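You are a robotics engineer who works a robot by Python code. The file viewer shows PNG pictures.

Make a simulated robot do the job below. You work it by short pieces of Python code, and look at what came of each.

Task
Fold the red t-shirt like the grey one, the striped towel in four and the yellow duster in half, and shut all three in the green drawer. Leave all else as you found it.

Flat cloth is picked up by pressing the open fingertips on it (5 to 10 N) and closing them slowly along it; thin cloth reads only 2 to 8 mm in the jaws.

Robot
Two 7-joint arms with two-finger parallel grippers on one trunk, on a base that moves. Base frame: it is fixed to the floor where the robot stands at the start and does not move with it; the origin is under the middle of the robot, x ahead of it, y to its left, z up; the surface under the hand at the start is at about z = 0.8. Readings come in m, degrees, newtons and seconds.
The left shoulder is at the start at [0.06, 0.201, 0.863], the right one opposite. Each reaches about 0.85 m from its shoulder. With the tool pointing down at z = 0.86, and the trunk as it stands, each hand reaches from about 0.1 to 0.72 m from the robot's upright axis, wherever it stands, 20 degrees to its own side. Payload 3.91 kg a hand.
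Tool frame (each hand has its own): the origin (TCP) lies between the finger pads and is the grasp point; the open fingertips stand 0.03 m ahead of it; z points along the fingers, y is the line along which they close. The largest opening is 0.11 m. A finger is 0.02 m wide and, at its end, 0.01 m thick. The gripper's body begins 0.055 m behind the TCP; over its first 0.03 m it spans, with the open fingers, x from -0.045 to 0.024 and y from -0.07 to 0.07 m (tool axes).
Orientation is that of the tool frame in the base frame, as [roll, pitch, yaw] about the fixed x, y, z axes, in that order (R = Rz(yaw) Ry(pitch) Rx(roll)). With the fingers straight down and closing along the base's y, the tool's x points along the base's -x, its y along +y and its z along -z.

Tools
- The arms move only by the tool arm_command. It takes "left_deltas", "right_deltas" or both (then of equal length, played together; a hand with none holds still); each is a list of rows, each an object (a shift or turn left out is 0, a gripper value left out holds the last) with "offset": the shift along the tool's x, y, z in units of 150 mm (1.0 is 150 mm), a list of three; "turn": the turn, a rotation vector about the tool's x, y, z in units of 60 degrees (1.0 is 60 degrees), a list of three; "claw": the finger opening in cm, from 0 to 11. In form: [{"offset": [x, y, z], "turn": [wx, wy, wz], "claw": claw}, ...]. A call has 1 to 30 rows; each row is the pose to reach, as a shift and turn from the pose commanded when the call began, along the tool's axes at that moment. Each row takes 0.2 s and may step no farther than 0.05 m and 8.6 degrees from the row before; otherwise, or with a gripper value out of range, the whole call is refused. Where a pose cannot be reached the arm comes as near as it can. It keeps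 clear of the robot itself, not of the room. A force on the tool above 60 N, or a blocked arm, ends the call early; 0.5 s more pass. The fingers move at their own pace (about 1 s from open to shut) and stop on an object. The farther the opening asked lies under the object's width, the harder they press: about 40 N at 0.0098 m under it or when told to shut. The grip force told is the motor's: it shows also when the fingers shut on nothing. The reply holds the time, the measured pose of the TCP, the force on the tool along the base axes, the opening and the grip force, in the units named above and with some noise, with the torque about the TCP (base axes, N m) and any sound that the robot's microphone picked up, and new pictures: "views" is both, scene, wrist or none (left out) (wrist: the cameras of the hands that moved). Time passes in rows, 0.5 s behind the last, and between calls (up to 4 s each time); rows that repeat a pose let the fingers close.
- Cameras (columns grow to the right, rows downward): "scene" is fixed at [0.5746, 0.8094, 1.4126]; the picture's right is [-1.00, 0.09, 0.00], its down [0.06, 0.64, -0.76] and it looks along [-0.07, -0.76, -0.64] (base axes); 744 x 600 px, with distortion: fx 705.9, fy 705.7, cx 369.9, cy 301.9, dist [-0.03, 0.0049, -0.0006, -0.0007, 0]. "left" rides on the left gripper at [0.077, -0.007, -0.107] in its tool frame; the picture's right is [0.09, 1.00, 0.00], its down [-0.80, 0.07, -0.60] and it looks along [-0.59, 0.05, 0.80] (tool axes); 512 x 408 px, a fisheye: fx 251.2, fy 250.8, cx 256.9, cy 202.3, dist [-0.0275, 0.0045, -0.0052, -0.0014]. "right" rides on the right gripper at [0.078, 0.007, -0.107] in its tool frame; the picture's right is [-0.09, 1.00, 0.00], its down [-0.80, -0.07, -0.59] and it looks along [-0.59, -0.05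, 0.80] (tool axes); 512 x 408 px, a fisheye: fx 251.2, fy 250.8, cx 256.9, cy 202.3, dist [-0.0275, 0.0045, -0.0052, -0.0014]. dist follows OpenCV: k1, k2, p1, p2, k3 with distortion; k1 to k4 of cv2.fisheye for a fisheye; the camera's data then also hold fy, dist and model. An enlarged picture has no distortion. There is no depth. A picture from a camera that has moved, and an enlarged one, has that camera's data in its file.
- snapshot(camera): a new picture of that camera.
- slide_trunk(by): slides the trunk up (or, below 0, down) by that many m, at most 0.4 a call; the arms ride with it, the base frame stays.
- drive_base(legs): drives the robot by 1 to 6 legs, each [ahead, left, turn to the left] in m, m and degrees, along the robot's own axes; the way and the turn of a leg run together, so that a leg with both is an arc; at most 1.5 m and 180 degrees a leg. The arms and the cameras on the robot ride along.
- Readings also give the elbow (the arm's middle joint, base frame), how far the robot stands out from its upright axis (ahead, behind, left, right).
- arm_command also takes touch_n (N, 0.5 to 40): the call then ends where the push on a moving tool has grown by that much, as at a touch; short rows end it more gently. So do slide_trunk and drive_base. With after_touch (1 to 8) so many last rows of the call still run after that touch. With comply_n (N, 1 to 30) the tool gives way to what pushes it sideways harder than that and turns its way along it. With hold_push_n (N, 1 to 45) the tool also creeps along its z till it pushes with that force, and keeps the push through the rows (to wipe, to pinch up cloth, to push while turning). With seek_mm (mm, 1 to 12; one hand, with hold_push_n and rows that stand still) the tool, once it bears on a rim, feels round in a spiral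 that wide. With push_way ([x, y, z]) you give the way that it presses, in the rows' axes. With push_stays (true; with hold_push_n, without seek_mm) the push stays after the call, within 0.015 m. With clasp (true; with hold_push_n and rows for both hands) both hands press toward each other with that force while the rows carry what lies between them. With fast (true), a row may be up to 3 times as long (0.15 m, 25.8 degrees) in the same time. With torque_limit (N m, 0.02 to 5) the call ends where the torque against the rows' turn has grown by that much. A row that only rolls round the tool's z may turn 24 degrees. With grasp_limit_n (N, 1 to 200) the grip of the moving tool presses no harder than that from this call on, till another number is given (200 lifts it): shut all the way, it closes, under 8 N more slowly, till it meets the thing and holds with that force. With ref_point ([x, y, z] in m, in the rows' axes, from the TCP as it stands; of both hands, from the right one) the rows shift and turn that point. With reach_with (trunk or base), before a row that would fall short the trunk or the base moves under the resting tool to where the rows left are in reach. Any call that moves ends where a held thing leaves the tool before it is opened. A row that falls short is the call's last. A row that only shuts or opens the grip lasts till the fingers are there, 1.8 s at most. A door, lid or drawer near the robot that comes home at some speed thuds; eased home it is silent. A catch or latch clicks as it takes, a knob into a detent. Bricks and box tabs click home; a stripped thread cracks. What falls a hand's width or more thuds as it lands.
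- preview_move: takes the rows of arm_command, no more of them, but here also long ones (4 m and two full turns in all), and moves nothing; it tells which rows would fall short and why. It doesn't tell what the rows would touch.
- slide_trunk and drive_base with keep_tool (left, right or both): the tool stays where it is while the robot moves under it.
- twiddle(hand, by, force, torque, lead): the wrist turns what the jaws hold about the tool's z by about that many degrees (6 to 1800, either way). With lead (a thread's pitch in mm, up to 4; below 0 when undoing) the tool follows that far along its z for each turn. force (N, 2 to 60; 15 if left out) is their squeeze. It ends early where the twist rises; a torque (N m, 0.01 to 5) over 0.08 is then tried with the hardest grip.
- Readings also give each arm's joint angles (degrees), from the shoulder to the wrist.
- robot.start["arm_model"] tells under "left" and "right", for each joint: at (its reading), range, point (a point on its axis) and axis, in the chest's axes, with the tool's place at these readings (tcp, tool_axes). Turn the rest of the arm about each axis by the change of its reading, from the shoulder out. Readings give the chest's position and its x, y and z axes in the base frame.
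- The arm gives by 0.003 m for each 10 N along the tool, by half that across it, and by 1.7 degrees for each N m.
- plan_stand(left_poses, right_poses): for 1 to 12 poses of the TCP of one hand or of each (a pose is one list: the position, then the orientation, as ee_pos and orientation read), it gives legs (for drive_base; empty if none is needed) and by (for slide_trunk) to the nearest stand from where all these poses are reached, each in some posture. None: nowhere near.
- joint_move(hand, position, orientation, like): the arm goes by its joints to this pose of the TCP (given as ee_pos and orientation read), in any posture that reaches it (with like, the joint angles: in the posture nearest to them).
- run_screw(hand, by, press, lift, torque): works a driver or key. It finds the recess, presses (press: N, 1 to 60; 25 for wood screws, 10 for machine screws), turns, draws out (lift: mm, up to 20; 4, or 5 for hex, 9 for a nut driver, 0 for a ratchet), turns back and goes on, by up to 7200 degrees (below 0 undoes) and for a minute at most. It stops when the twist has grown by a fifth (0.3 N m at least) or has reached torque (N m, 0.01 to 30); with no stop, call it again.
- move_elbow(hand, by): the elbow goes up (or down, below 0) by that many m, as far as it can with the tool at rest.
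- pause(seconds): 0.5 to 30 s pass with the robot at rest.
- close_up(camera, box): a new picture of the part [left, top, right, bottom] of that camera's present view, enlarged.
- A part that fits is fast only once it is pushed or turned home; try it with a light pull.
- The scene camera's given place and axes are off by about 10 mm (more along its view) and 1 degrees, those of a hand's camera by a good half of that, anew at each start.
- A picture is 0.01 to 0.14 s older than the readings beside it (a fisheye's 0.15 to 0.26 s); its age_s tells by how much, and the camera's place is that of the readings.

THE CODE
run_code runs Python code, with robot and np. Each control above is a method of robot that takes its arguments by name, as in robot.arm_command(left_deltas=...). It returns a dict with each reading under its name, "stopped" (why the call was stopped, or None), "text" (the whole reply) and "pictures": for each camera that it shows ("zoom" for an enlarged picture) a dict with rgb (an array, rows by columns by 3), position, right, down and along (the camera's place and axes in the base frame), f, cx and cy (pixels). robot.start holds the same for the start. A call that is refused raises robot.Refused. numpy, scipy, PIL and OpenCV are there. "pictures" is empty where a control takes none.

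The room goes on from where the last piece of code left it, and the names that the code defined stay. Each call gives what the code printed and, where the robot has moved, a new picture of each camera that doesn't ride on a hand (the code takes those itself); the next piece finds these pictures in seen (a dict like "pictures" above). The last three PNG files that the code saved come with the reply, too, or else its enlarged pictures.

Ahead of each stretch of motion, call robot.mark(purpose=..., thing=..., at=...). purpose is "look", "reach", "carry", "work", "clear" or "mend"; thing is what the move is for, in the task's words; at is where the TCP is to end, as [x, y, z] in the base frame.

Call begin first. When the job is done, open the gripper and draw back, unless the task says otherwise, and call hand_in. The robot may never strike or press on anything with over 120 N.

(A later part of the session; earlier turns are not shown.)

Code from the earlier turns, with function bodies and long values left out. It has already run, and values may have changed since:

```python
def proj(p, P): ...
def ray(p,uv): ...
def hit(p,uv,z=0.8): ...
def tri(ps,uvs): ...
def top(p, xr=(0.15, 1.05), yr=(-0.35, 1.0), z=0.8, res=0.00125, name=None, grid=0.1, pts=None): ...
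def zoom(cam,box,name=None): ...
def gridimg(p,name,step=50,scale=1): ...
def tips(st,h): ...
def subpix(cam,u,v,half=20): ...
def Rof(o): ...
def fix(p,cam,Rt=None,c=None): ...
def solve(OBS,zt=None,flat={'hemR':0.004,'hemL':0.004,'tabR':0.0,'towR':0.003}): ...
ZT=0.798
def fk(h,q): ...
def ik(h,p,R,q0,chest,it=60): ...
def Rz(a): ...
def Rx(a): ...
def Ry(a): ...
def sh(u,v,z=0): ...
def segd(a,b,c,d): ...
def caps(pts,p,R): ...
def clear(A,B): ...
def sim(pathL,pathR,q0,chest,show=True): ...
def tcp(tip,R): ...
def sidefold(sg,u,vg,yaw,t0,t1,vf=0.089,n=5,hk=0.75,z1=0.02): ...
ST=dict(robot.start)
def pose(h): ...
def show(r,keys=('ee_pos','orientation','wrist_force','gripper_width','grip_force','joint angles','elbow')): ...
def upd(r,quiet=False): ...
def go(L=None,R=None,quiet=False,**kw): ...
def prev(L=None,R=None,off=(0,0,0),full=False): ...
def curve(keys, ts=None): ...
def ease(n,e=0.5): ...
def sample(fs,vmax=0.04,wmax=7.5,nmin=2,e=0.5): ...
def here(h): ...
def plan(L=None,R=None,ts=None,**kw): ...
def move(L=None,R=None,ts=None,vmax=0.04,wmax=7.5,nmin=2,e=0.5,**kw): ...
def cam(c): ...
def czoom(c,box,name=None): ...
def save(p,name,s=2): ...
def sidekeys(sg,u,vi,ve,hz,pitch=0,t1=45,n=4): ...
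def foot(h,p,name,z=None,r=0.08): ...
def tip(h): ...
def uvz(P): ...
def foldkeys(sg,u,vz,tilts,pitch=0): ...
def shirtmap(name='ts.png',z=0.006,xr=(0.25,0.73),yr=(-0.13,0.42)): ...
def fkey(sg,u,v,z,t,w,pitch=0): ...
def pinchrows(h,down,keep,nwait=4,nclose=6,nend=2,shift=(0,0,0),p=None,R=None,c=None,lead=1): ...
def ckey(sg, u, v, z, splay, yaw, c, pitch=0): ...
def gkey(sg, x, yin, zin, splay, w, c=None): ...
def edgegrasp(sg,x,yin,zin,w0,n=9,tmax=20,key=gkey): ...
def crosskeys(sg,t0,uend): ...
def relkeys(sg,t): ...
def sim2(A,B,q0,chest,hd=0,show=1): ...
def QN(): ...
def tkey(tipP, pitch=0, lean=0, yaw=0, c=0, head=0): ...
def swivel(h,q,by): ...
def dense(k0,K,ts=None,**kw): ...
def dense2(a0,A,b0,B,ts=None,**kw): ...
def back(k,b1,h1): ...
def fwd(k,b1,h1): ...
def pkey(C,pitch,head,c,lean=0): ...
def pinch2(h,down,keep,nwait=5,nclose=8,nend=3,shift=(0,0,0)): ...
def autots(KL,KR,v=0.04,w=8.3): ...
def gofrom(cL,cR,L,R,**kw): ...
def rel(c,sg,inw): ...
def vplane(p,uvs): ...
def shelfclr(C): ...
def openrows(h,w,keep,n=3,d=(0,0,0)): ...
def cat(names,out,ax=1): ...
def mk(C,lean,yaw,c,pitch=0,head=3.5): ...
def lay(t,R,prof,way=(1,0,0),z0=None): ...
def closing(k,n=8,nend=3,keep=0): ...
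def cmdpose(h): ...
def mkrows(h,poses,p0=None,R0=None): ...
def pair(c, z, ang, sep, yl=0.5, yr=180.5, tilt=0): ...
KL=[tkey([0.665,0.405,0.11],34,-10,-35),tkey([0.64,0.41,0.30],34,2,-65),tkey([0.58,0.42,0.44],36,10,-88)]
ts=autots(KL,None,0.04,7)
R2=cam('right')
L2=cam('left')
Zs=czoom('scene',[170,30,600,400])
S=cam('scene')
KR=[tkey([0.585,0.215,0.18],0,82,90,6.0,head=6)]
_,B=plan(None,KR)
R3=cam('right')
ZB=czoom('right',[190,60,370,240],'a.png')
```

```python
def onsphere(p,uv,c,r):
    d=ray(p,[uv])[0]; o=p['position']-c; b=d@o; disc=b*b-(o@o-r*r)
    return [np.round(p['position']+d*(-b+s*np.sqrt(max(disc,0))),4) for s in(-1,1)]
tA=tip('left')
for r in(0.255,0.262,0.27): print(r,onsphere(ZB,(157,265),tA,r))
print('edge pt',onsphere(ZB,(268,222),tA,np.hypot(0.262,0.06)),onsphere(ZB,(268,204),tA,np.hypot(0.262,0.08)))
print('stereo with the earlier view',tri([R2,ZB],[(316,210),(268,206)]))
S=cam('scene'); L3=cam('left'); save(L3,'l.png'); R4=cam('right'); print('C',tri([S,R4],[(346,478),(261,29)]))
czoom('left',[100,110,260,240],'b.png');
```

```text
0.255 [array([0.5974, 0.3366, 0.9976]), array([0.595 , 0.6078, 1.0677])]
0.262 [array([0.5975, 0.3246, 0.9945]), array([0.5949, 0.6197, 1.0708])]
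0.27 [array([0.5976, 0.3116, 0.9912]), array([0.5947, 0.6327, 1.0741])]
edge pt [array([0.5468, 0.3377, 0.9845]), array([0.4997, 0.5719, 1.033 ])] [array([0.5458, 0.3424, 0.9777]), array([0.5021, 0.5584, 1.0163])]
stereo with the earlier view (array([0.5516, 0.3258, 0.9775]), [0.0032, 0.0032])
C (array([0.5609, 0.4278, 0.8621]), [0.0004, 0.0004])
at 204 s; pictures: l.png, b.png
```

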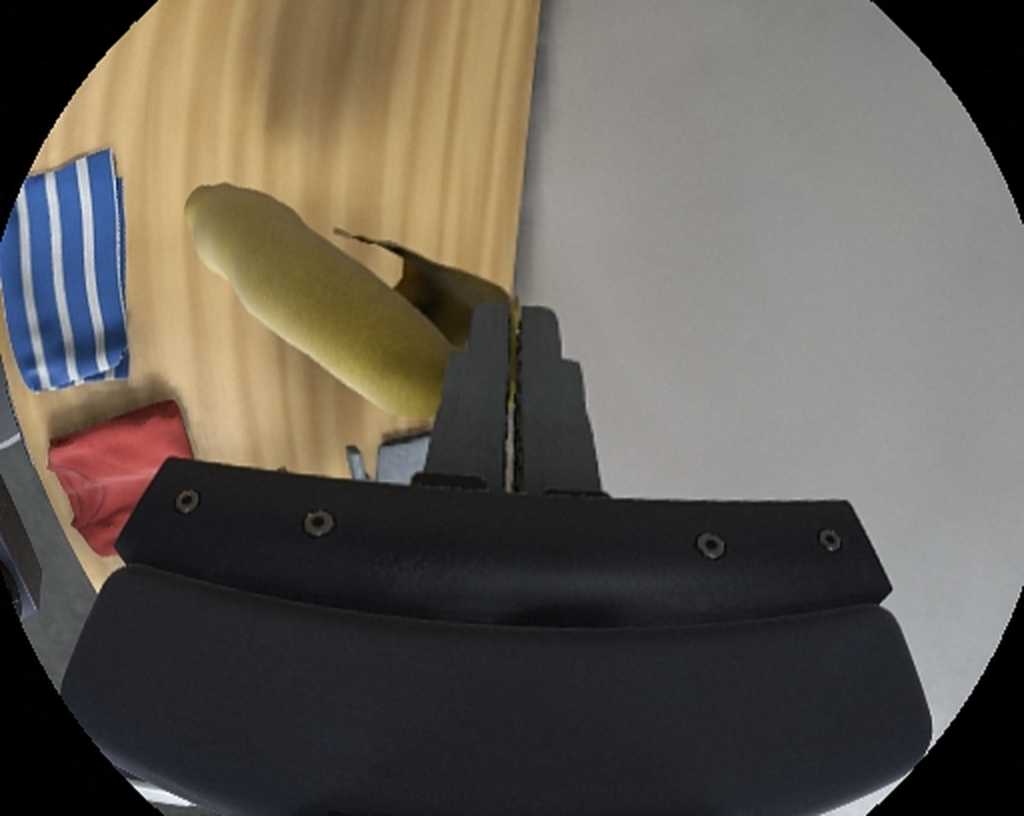

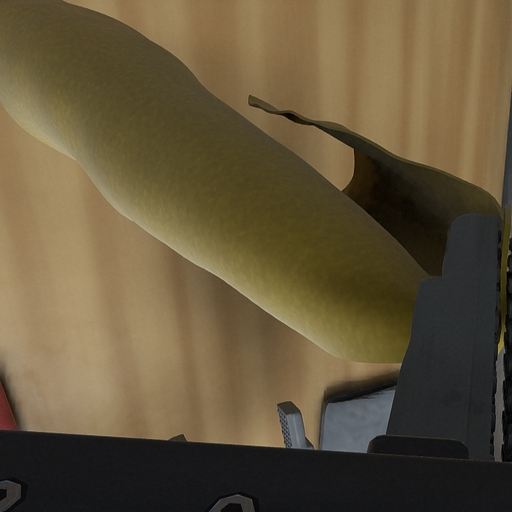

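```python
pL,RL=pose('left'); tA=tip('left'); tA2=np.array([0.60,0.415,tA[2]-0.005])
Rn=Rz(-60)@RL; KL=[(tcp(tA2,Rn),Rn,0)]
Bp=tA2+Rz(-60)@(np.array([0.597,0.322,0.994])-tA); print('B will be near',Bp)
hd_=22; dvec=Rz(hd_)@[0,1,0]
KR=[tkey(Bp-0.07*dvec-[0,0,ZT]+[0,0,0.008],0,80,90,5.0,head=hd_)]
A,B=plan(KL,KR,vmax=0.02,wmax=5,e=1.0); print(len(A),prev(A,B)); sim2(A,B,QN(),ST['chest position'],14.1,show=40)
robot.mark(purpose='reach',thing='yellow duster',at=(Bp-0.01*dvec).tolist())
move(KL,KR,vmax=0.02,wmax=5,e=1.0)
```

```text
B will be near [0.52413222 0.35267136 0.989     ]
18 every row is in reach
L [-37  32  -8  54 -32  72 -71] 0.0 [0.15 0.45 1.35] R [ 55  73  72  79  -3  59 -93] 0.0 [ 0.36 -0.2   1.05] clr 0.283 (0, 0) shelf 0.171
L [ -12   40   15   34   -6   84 -141] 0.0 [0.21 0.51 1.3 ] R [ 40  74  70  71  -5  70 -90] 0.0 [ 0.41 -0.13  1.06] clr 0.276 (5, 5) shelf 0.107
  worst arm-arm 0.276 shelf 0.107 ik 0.000
t 207.7 stopped None base [0.0002, 0.21, 14.1] chest [0.0028, 0.2092, 1.0429]
  left [0.5865, 0.4282, 1.257] [143.5, -6.7, 38.0] [-0.1, -0.1, 0.1] 0.0019 40.0 [-12.2, 40.1, 15.8, 34.2, -6.6, 84.1, -140.1] [0.205, 0.515, 1.302]
  right [0.5612, 0.2612, 1.0018] [178.9, 80.2, -69.3] [0.4, 0.1, -1.1] 0.0498 0.1 [40.4, 73.6, 69.6, 71.3, -4.6, 69.4, -90.5] [0.403, -0.135, 1.061]
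  >> left joints allow a turn about the tool's z of: [30.0, -320.0] | right joints allow a turn about the tool's z of: [300.0, -110.0]
at 208 s; pictures: scene
```

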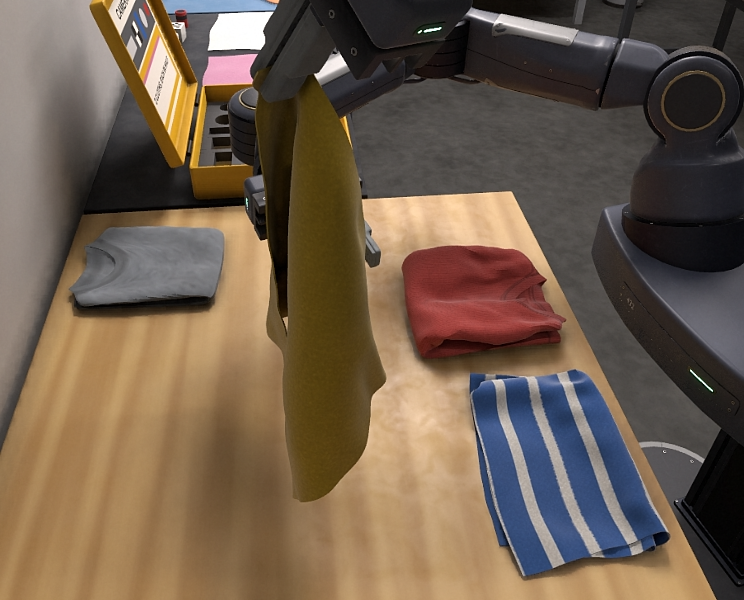

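```python
R3=cam('right'); save(R3,'r.png'); ZB=czoom('right',[190,60,370,240]); gridimg(ZB,'a.png',50,1.5); Zs=czoom('scene',[230,250,480,480]); gridimg(Zs,'b.png',50,1.3)
```

```text
at 208 s; pictures: r.png, a.png, b.png
```

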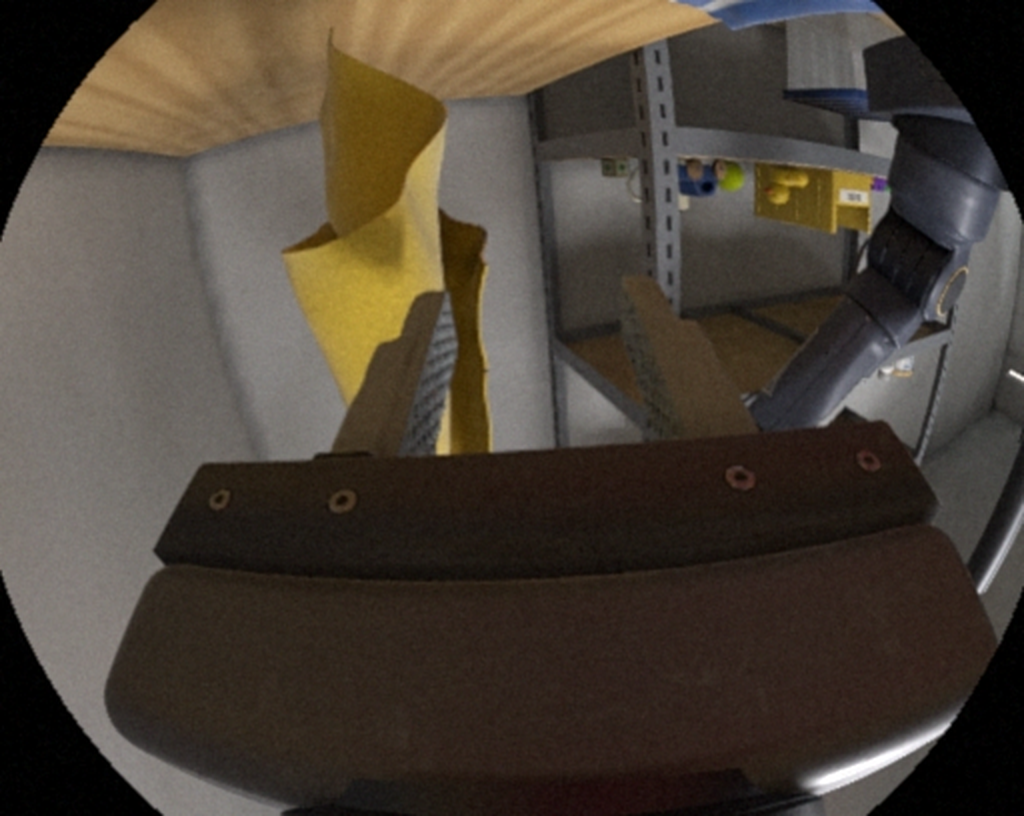

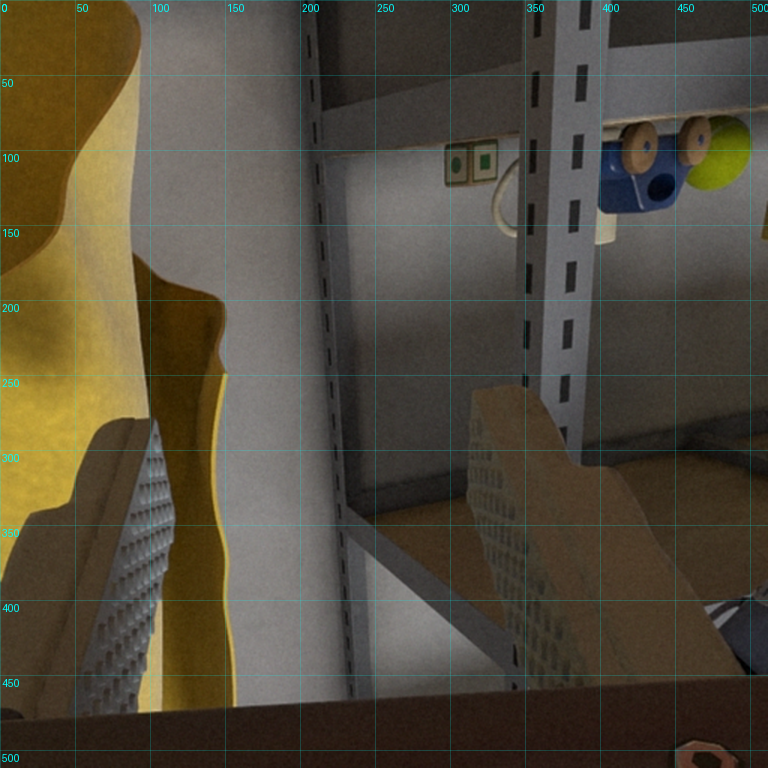

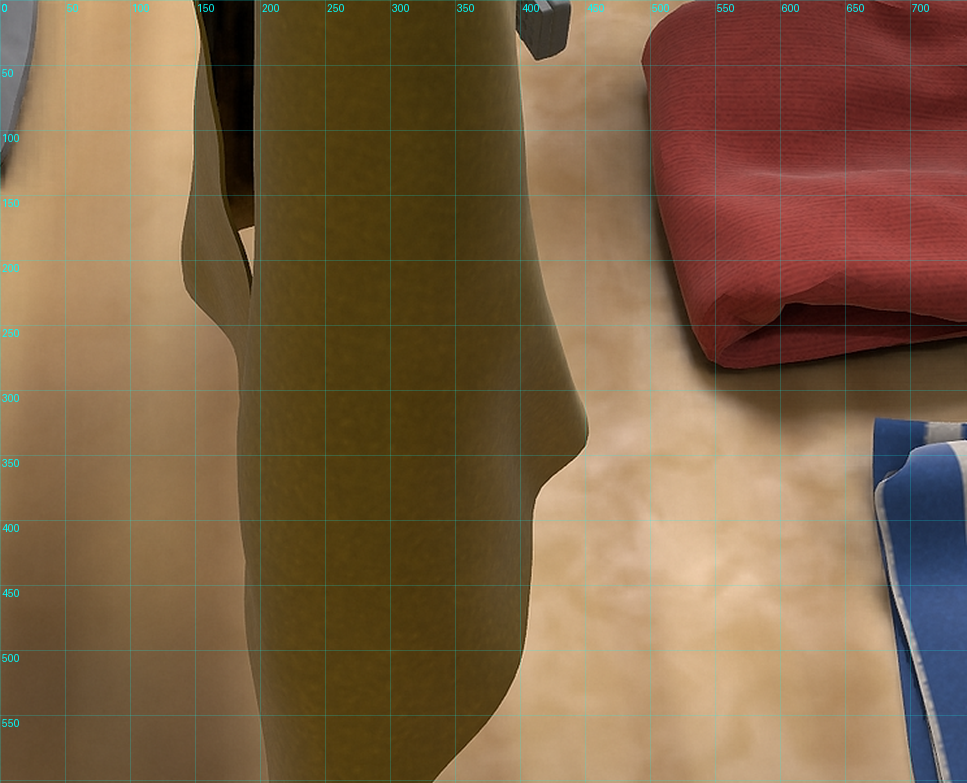

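```python
R4=cam('right'); L4=cam('left'); S4=cam('scene')
save(R4,'R4.png'); save(L4,'L4.png'); save(S4,'S4.png')
print(tip('left'),tip('right'))
```

```text
[0.59970343 0.41587042 1.23304899] [0.55021367 0.28864515 0.99669466]
at 208 s; pictures: R4.png, L4.png, S4.png
```

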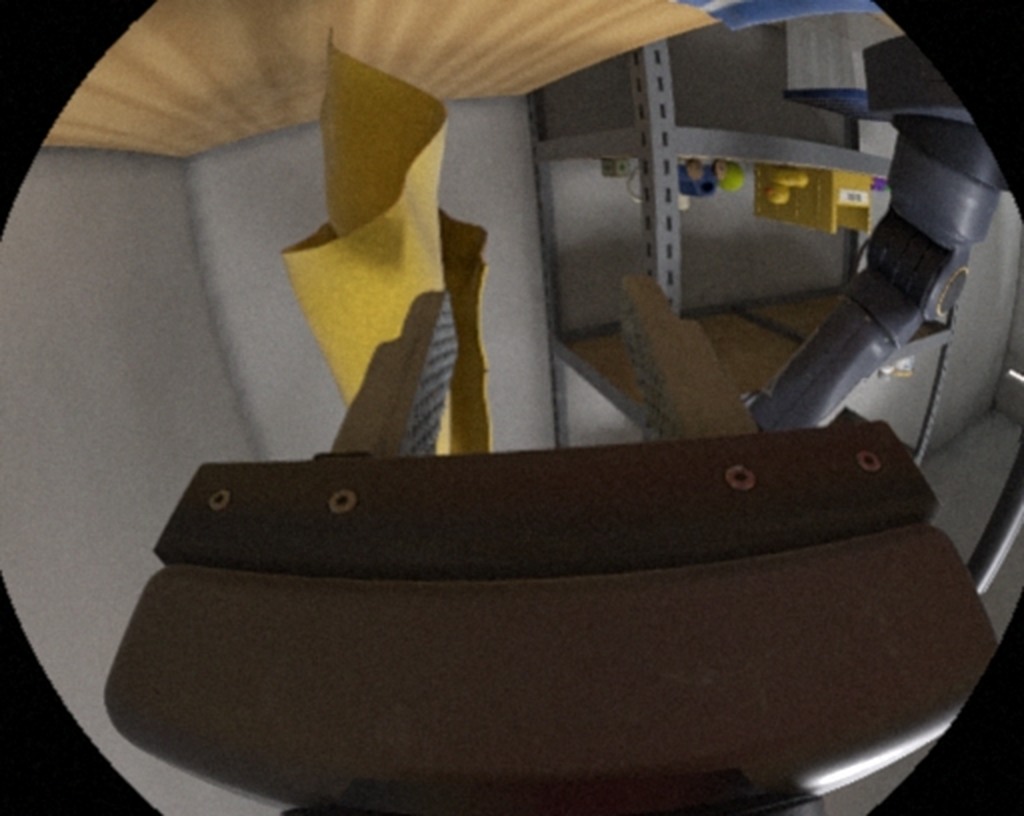

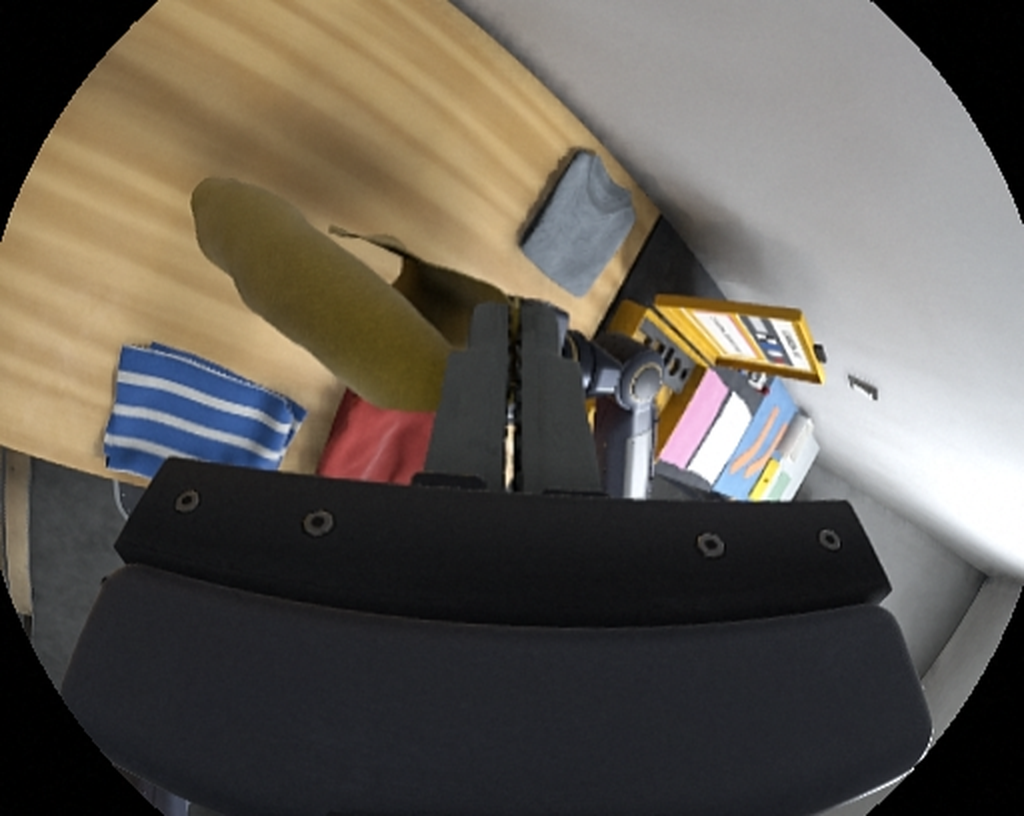

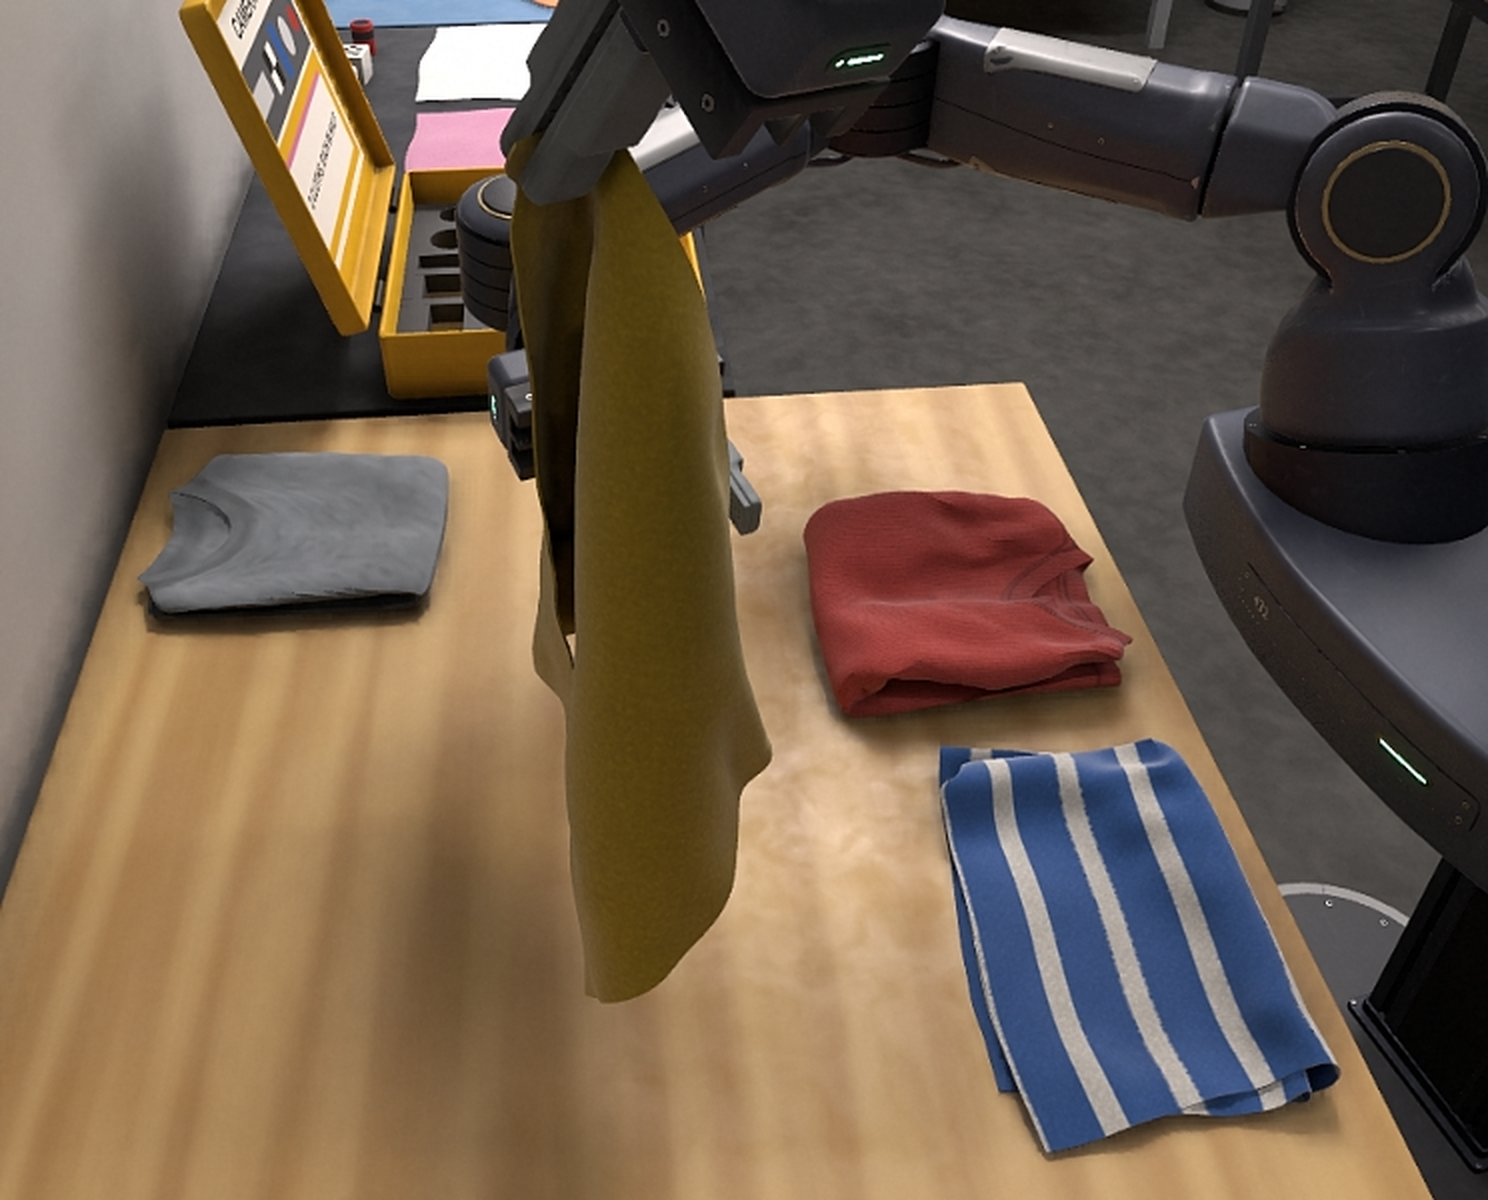

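```python
from PIL import Image
ZB=czoom('right',[125,5,285,235],'ZB.png')
print(ZB['rgb'].shape)
im=Image.fromarray(ZB['rgb']).rotate(180); im=im.resize((im.width*2,im.height*2)); im.save('ZBr.png')
Zs=czoom('scene',[230,150,430,520],'Zs.png')
for uv in [(243,122),(243,131),(243,186),(221,105),(143,127),(165,114),(165,15),(222,55),(203,105),(170,118)]:
    print(uv, onsphere(R4,uv,tip('left'),0.262))
print(R4['position'])
```

```text
(512, 512, 3)
(243, 122) [array([0.5451, 0.355 , 0.9841]), array([0.5014, 0.5041, 1.0068])]
(243, 131) [array([0.5514, 0.3363, 0.9882]), array([0.4935, 0.5367, 1.0263])]
(243, 186) [array([0.5704, 0.2831, 1.0091]), array([0.4783, 0.6374, 1.1634])]
(221, 105) [array([0.5474, 0.4224, 0.9719]), array([0.5474, 0.4224, 0.9719])]
(143, 127) [array([0.6279, 0.3825, 0.9747]), array([0.6395, 0.4883, 0.9844])]
(165, 114) [array([0.6073, 0.4318, 0.9709]), array([0.6073, 0.4318, 0.9709])]
(165, 15) [array([0.5989, 0.3012, 0.9037]), array([0.5989, 0.3012, 0.9037])]
(222, 55) [array([0.5545, 0.3621, 0.9253]), array([0.5545, 0.3621, 0.9253])]
(203, 105) [array([0.566 , 0.4258, 0.9689]), array([0.566 , 0.4258, 0.9689])]
(170, 118) [array([0.6027, 0.3866, 0.9727]), array([0.6025, 0.4868, 0.9809])]
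[0.60322575 0.15670281 0.95400264]
at 208 s; pictures: ZB.png, ZBr.png, Zs.png
```

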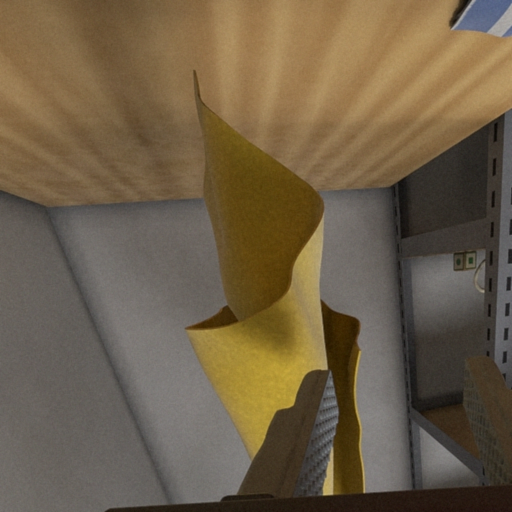

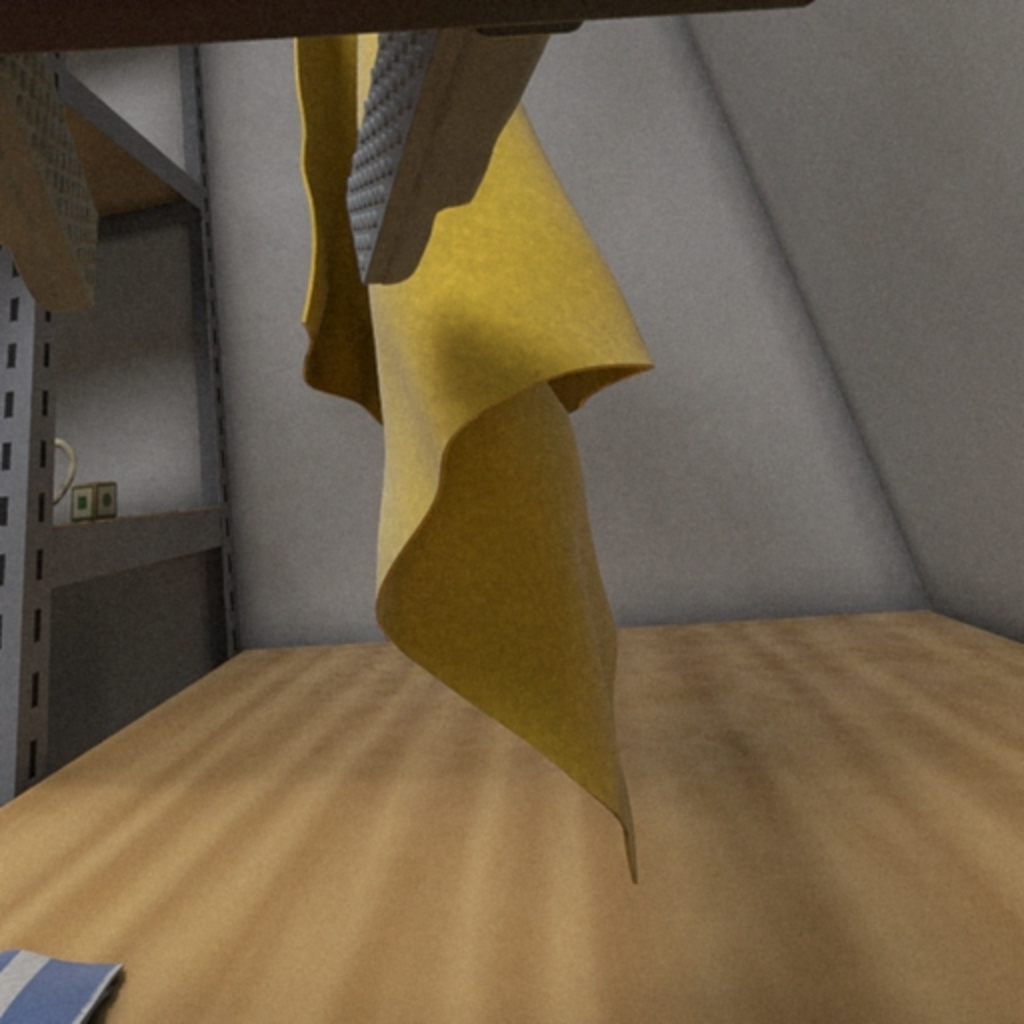

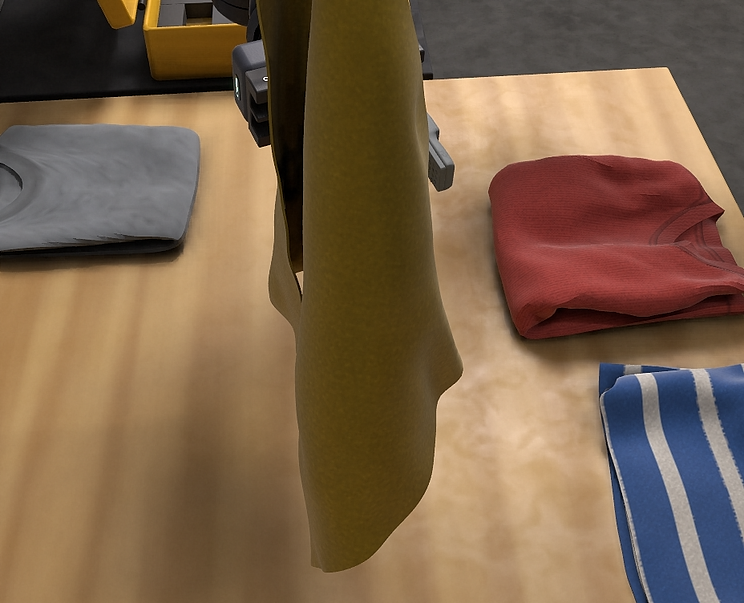

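```python
def rr(u,v): return (511-u/2,511-v/2)
print('fold wall side',tri([ZB,Zs],[rr(652,367),(269,303)]))
print('bottom',tri([ZB,Zs],[rr(636,883),(313,566)]))
for nm,uv in [('B',rr(304,324)),('B2',rr(305,380)),('B3',rr(380,420)),('low',rr(377,605)),('D?',rr(570,411))]:
    for s in [(463,370),(437,400),(432,480),(300,300)]:
        print(nm,s,tri([ZB,Zs],[uv,s]))
ZL=czoom('left',[80,70,300,230],'ZL.png')
```

```text
fold wall side (array([0.6258, 0.3482, 0.97  ]), [0.0001, 0.0001])
bottom (array([0.6015, 0.4396, 0.8536]), [0.0072, 0.0072])
B (463, 370) (array([0.5254, 0.4385, 1.0074]), [0.0033, 0.0033])
B (437, 400) (array([0.531 , 0.4496, 1.0059]), [0.0123, 0.0123])
B (432, 480) (array([0.528 , 0.4954, 1.0118]), [0.0223, 0.0223])
B (300, 300) (array([0.5811, 0.3394, 0.9798]), [0.0303, 0.0303])
B2 (463, 370) (array([0.5257, 0.4211, 0.9865]), [0.0004, 0.0004])
B2 (437, 400) (array([0.5315, 0.4324, 0.9844]), [0.0098, 0.0098])
B2 (432, 480) (array([0.5283, 0.478 , 0.9871]), [0.0199, 0.0199])
B2 (300, 300) (array([0.5827, 0.3265, 0.9666]), [0.0293, 0.0293])
B3 (463, 370) (array([0.5374, 0.417 , 0.9749]), [0.0131, 0.0131])
B3 (437, 400) (array([0.5435, 0.4298, 0.9727]), [0.0041, 0.0041])
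B3 (432, 480) (array([0.542 , 0.4766, 0.9736]), [0.004, 0.004])
B3 (300, 300) (array([0.5892, 0.3305, 0.9618]), [0.0212, 0.0212])
low (463, 370) (array([0.535 , 0.3759, 0.9301]), [0.0159, 0.0159])
low (437, 400) (array([0.5415, 0.3887, 0.9256]), [0.006, 0.006])
low (432, 480) (array([0.5395, 0.434 , 0.9179]), [0.0028, 0.0028])
low (300, 300) (array([0.5911, 0.2993, 0.933 ]), [0.0217, 0.0217])
D? (463, 370) (array([0.5663, 0.4099, 0.9705]), [0.0418, 0.0418])
D? (437, 400) (array([0.5738, 0.4265, 0.9694]), [0.0345, 0.0345])
D? (432, 480) (array([0.5775, 0.4771, 0.9712]), [0.0317, 0.0317])
D? (300, 300) (array([0.608 , 0.3396, 0.963 ]), [0.0014, 0.0014])
at 208 s; pictures: ZL.png
```

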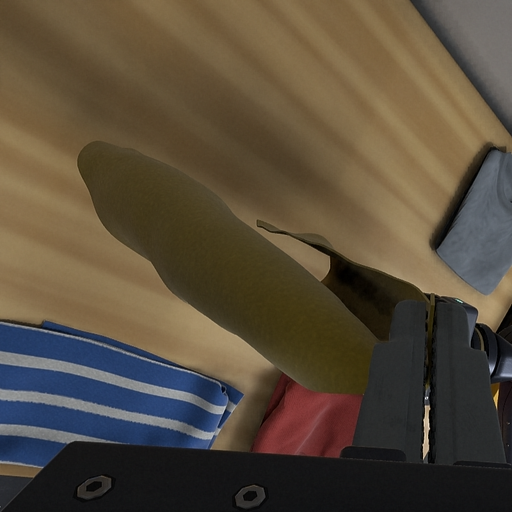

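```python
B=np.array([0.544,0.365,0.9935]); A_=tip('left'); eu=(A_-B)/np.linalg.norm(A_-B)
k=tkey([0,0,0],0,82,90,3.4,head=19); zax=k[1][:,2]
pre=B+0.017*eu-0.022*zax
kp=tkey([pre[0],pre[1],pre[2]-ZT],0,82,90,3.4,head=19)
print(pre,zax,k[1][:,1])
robot.mark(purpose='reach',thing='yellow duster',at=list(map(float,kp[0])))
r=move(None,[kp],vmax=0.02)
R5=cam('right'); save(R5,'R5.png')
ZB2=czoom('right',[170,20,370,220],'ZB2.png')
im=Image.fromarray(ZB2['rgb']).rotate(180); im=im.resize((im.width*2,im.height*2)); im.save('ZB2r.png')
print(511-np.array(proj(ZB2,B)))
```

```text
[0.55486334 0.34784443 1.0127768 ] [-0.32239975  0.93631685 -0.1391731 ] [-9.45518576e-01 -3.25568154e-01  2.19883682e-16]
t 209.5 stopped None base [0.0002, 0.2099, 14.1] chest [0.0028, 0.2093, 1.0429]
  left [0.5863, 0.4282, 1.2571] [143.5, -6.7, 38.0] [-0.2, 0.0, 0.1] 0.0019 39.8 [-12.3, 40.1, 15.8, 34.3, -6.6, 84.1, -140.0] [0.204, 0.515, 1.302]
  right [0.564, 0.3208, 1.0176] [177.9, 81.7, -72.7] [0.5, -0.2, -1.1] 0.0336 0.0 [34.0, 74.9, 69.5, 70.5, -3.5, 61.7, -88.3] [0.419, -0.101, 1.063]
  >> right joints allow a turn about the tool's z of: [290.0, -110.0]
[261.31921255 198.95556267]
at 211 s; pictures: scene, R5.png, ZB2.png, ZB2r.png
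```

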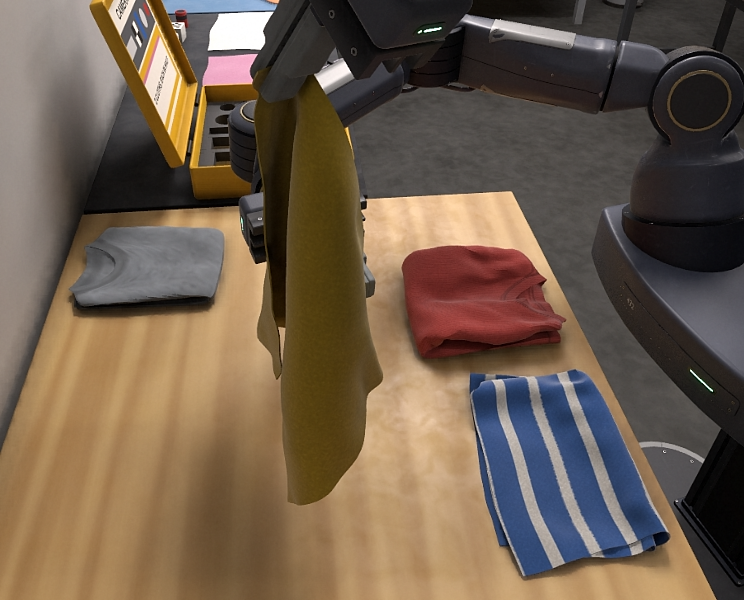

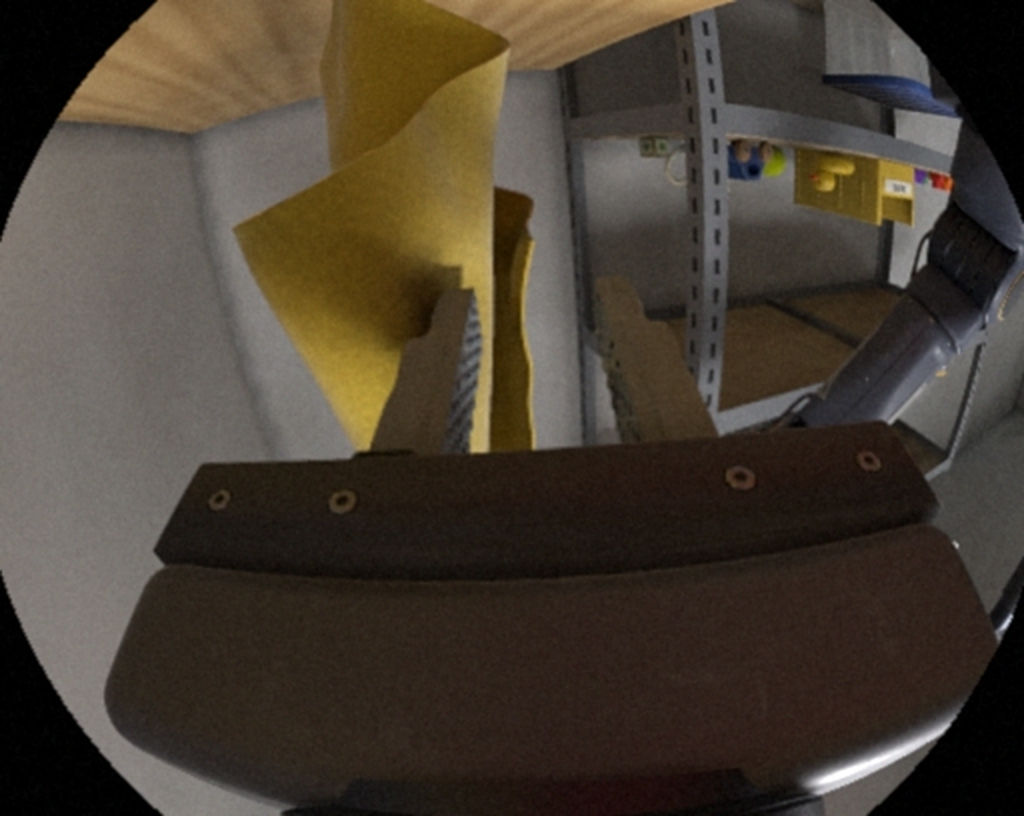

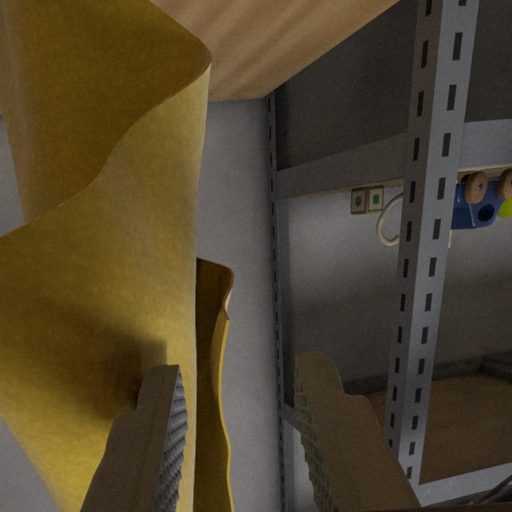

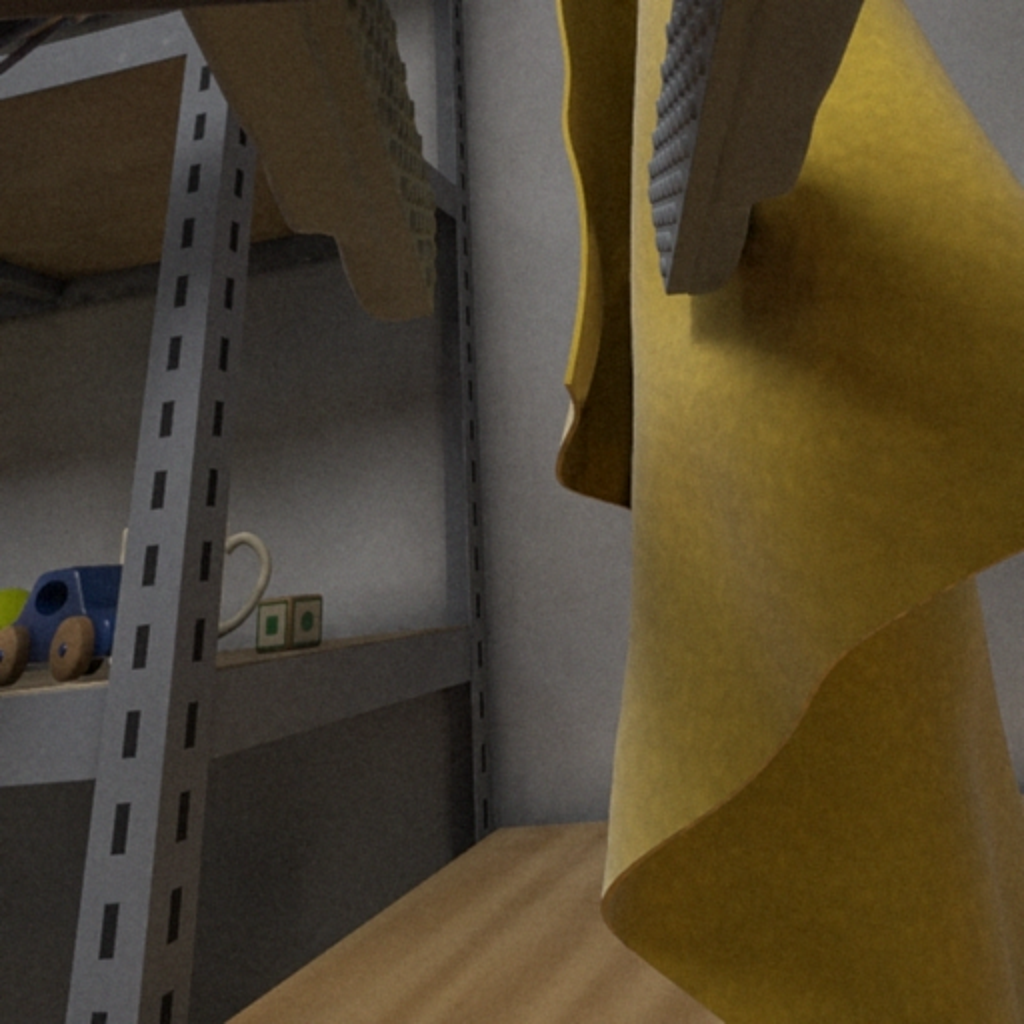

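```python
print('B',tri([ZB,ZB2],[rr(304,324),rr(568,386)]))
print('B2',tri([ZB,ZB2],[rr(305,380),rr(558,476)]))
print('low',tri([ZB,ZB2],[rr(377,605),rr(602,905)]))
Zs2=czoom('scene',[230,150,430,520],'Zs2.png')
print(tip('right'))
for uv in [rr(568,386),rr(558,476)]:
    o=ZB2['position']; d=ray(ZB2,uv); d=d[1] if isinstance(d,tuple) else d
    print([np.round(np.array(o)+d*(y-o[1])/d[1],4) for y in (0.36,0.38,0.40,0.42)])
```

```text
B (array([0.4883, 0.5578, 1.0312]), [0.001, 0.001])
B2 (array([0.5065, 0.486 , 0.9939]), [0.0009, 0.0009])
low (array([0.5511, 0.3681, 0.928 ]), [0.0018, 0.0018])
[0.55412855 0.34879687 1.01327222]
Traceback (most recent call last):
  File "code93", line 9, in <module>
    print([np.round(np.array(o)+d*(y-o[1])/d[1],4) for y in (0.36,0.38,0.40,0.42)])
                                           ~^^^
IndexError: index 1 is out of bounds for axis 0 with size 1
at 212 s; pictures: Zs2.png
```

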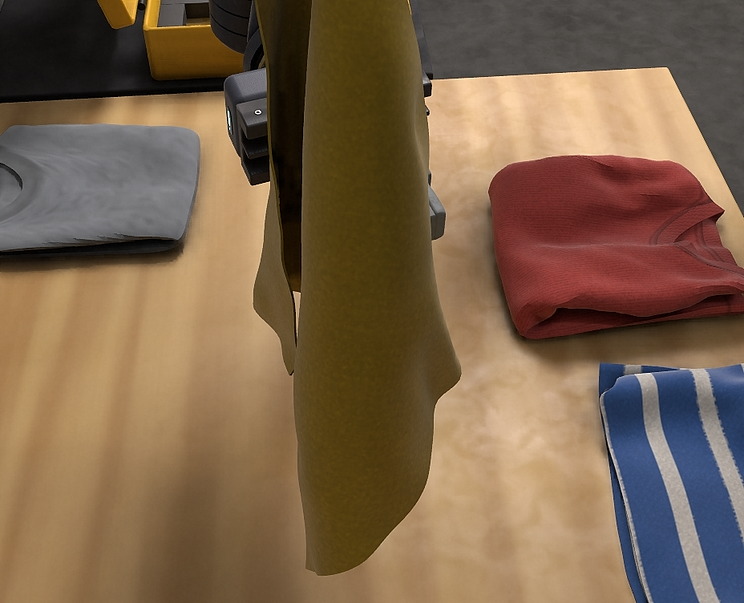

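```python
k=tkey([0,0,0],0,82,90,3.4,head=19); zax=k[1][:,2]; yax=k[1][:,1]
t0=tip('right'); t1=t0+0.012*yax+np.array([0,0,0.003])
kp=tkey([t1[0],t1[1],t1[2]-ZT],0,82,90,3.4,head=19)
robot.mark(purpose='reach',thing='yellow duster',at=list(map(float,kp[0])))
r=move(None,[kp],vmax=0.006)
ZB3=czoom('right',[170,20,370,220],'ZB3.png')
im=Image.fromarray(ZB3['rgb']).rotate(180); im=im.resize((im.width*2,im.height*2)); im.save('ZB3r.png')
Zs3=czoom('scene',[300,280,420,420],'Zs3.png')
```

```text
t 212.9 stopped None base [0.0002, 0.21, 14.1] chest [0.0027, 0.2092, 1.0429]
  left [0.5863, 0.4281, 1.2572] [143.5, -6.7, 38.0] [-0.1, -0.1, 0.2] 0.0019 40.1 [-12.3, 40.1, 15.8, 34.3, -6.6, 84.1, -140.0] [0.204, 0.515, 1.302]
  right [0.5521, 0.3163, 1.02] [-178.0, 82.0, -69.2] [0.4, 0.2, -1.1] 0.0336 0.1 [36.2, 74.0, 70.1, 74.8, -3.3, 59.0, -88.7] [0.413, -0.114, 1.065]
  >> right joints allow a turn about the tool's z of: [290.0, -110.0]
at 214 s; pictures: scene, ZB3.png, ZB3r.png, Zs3.png
```

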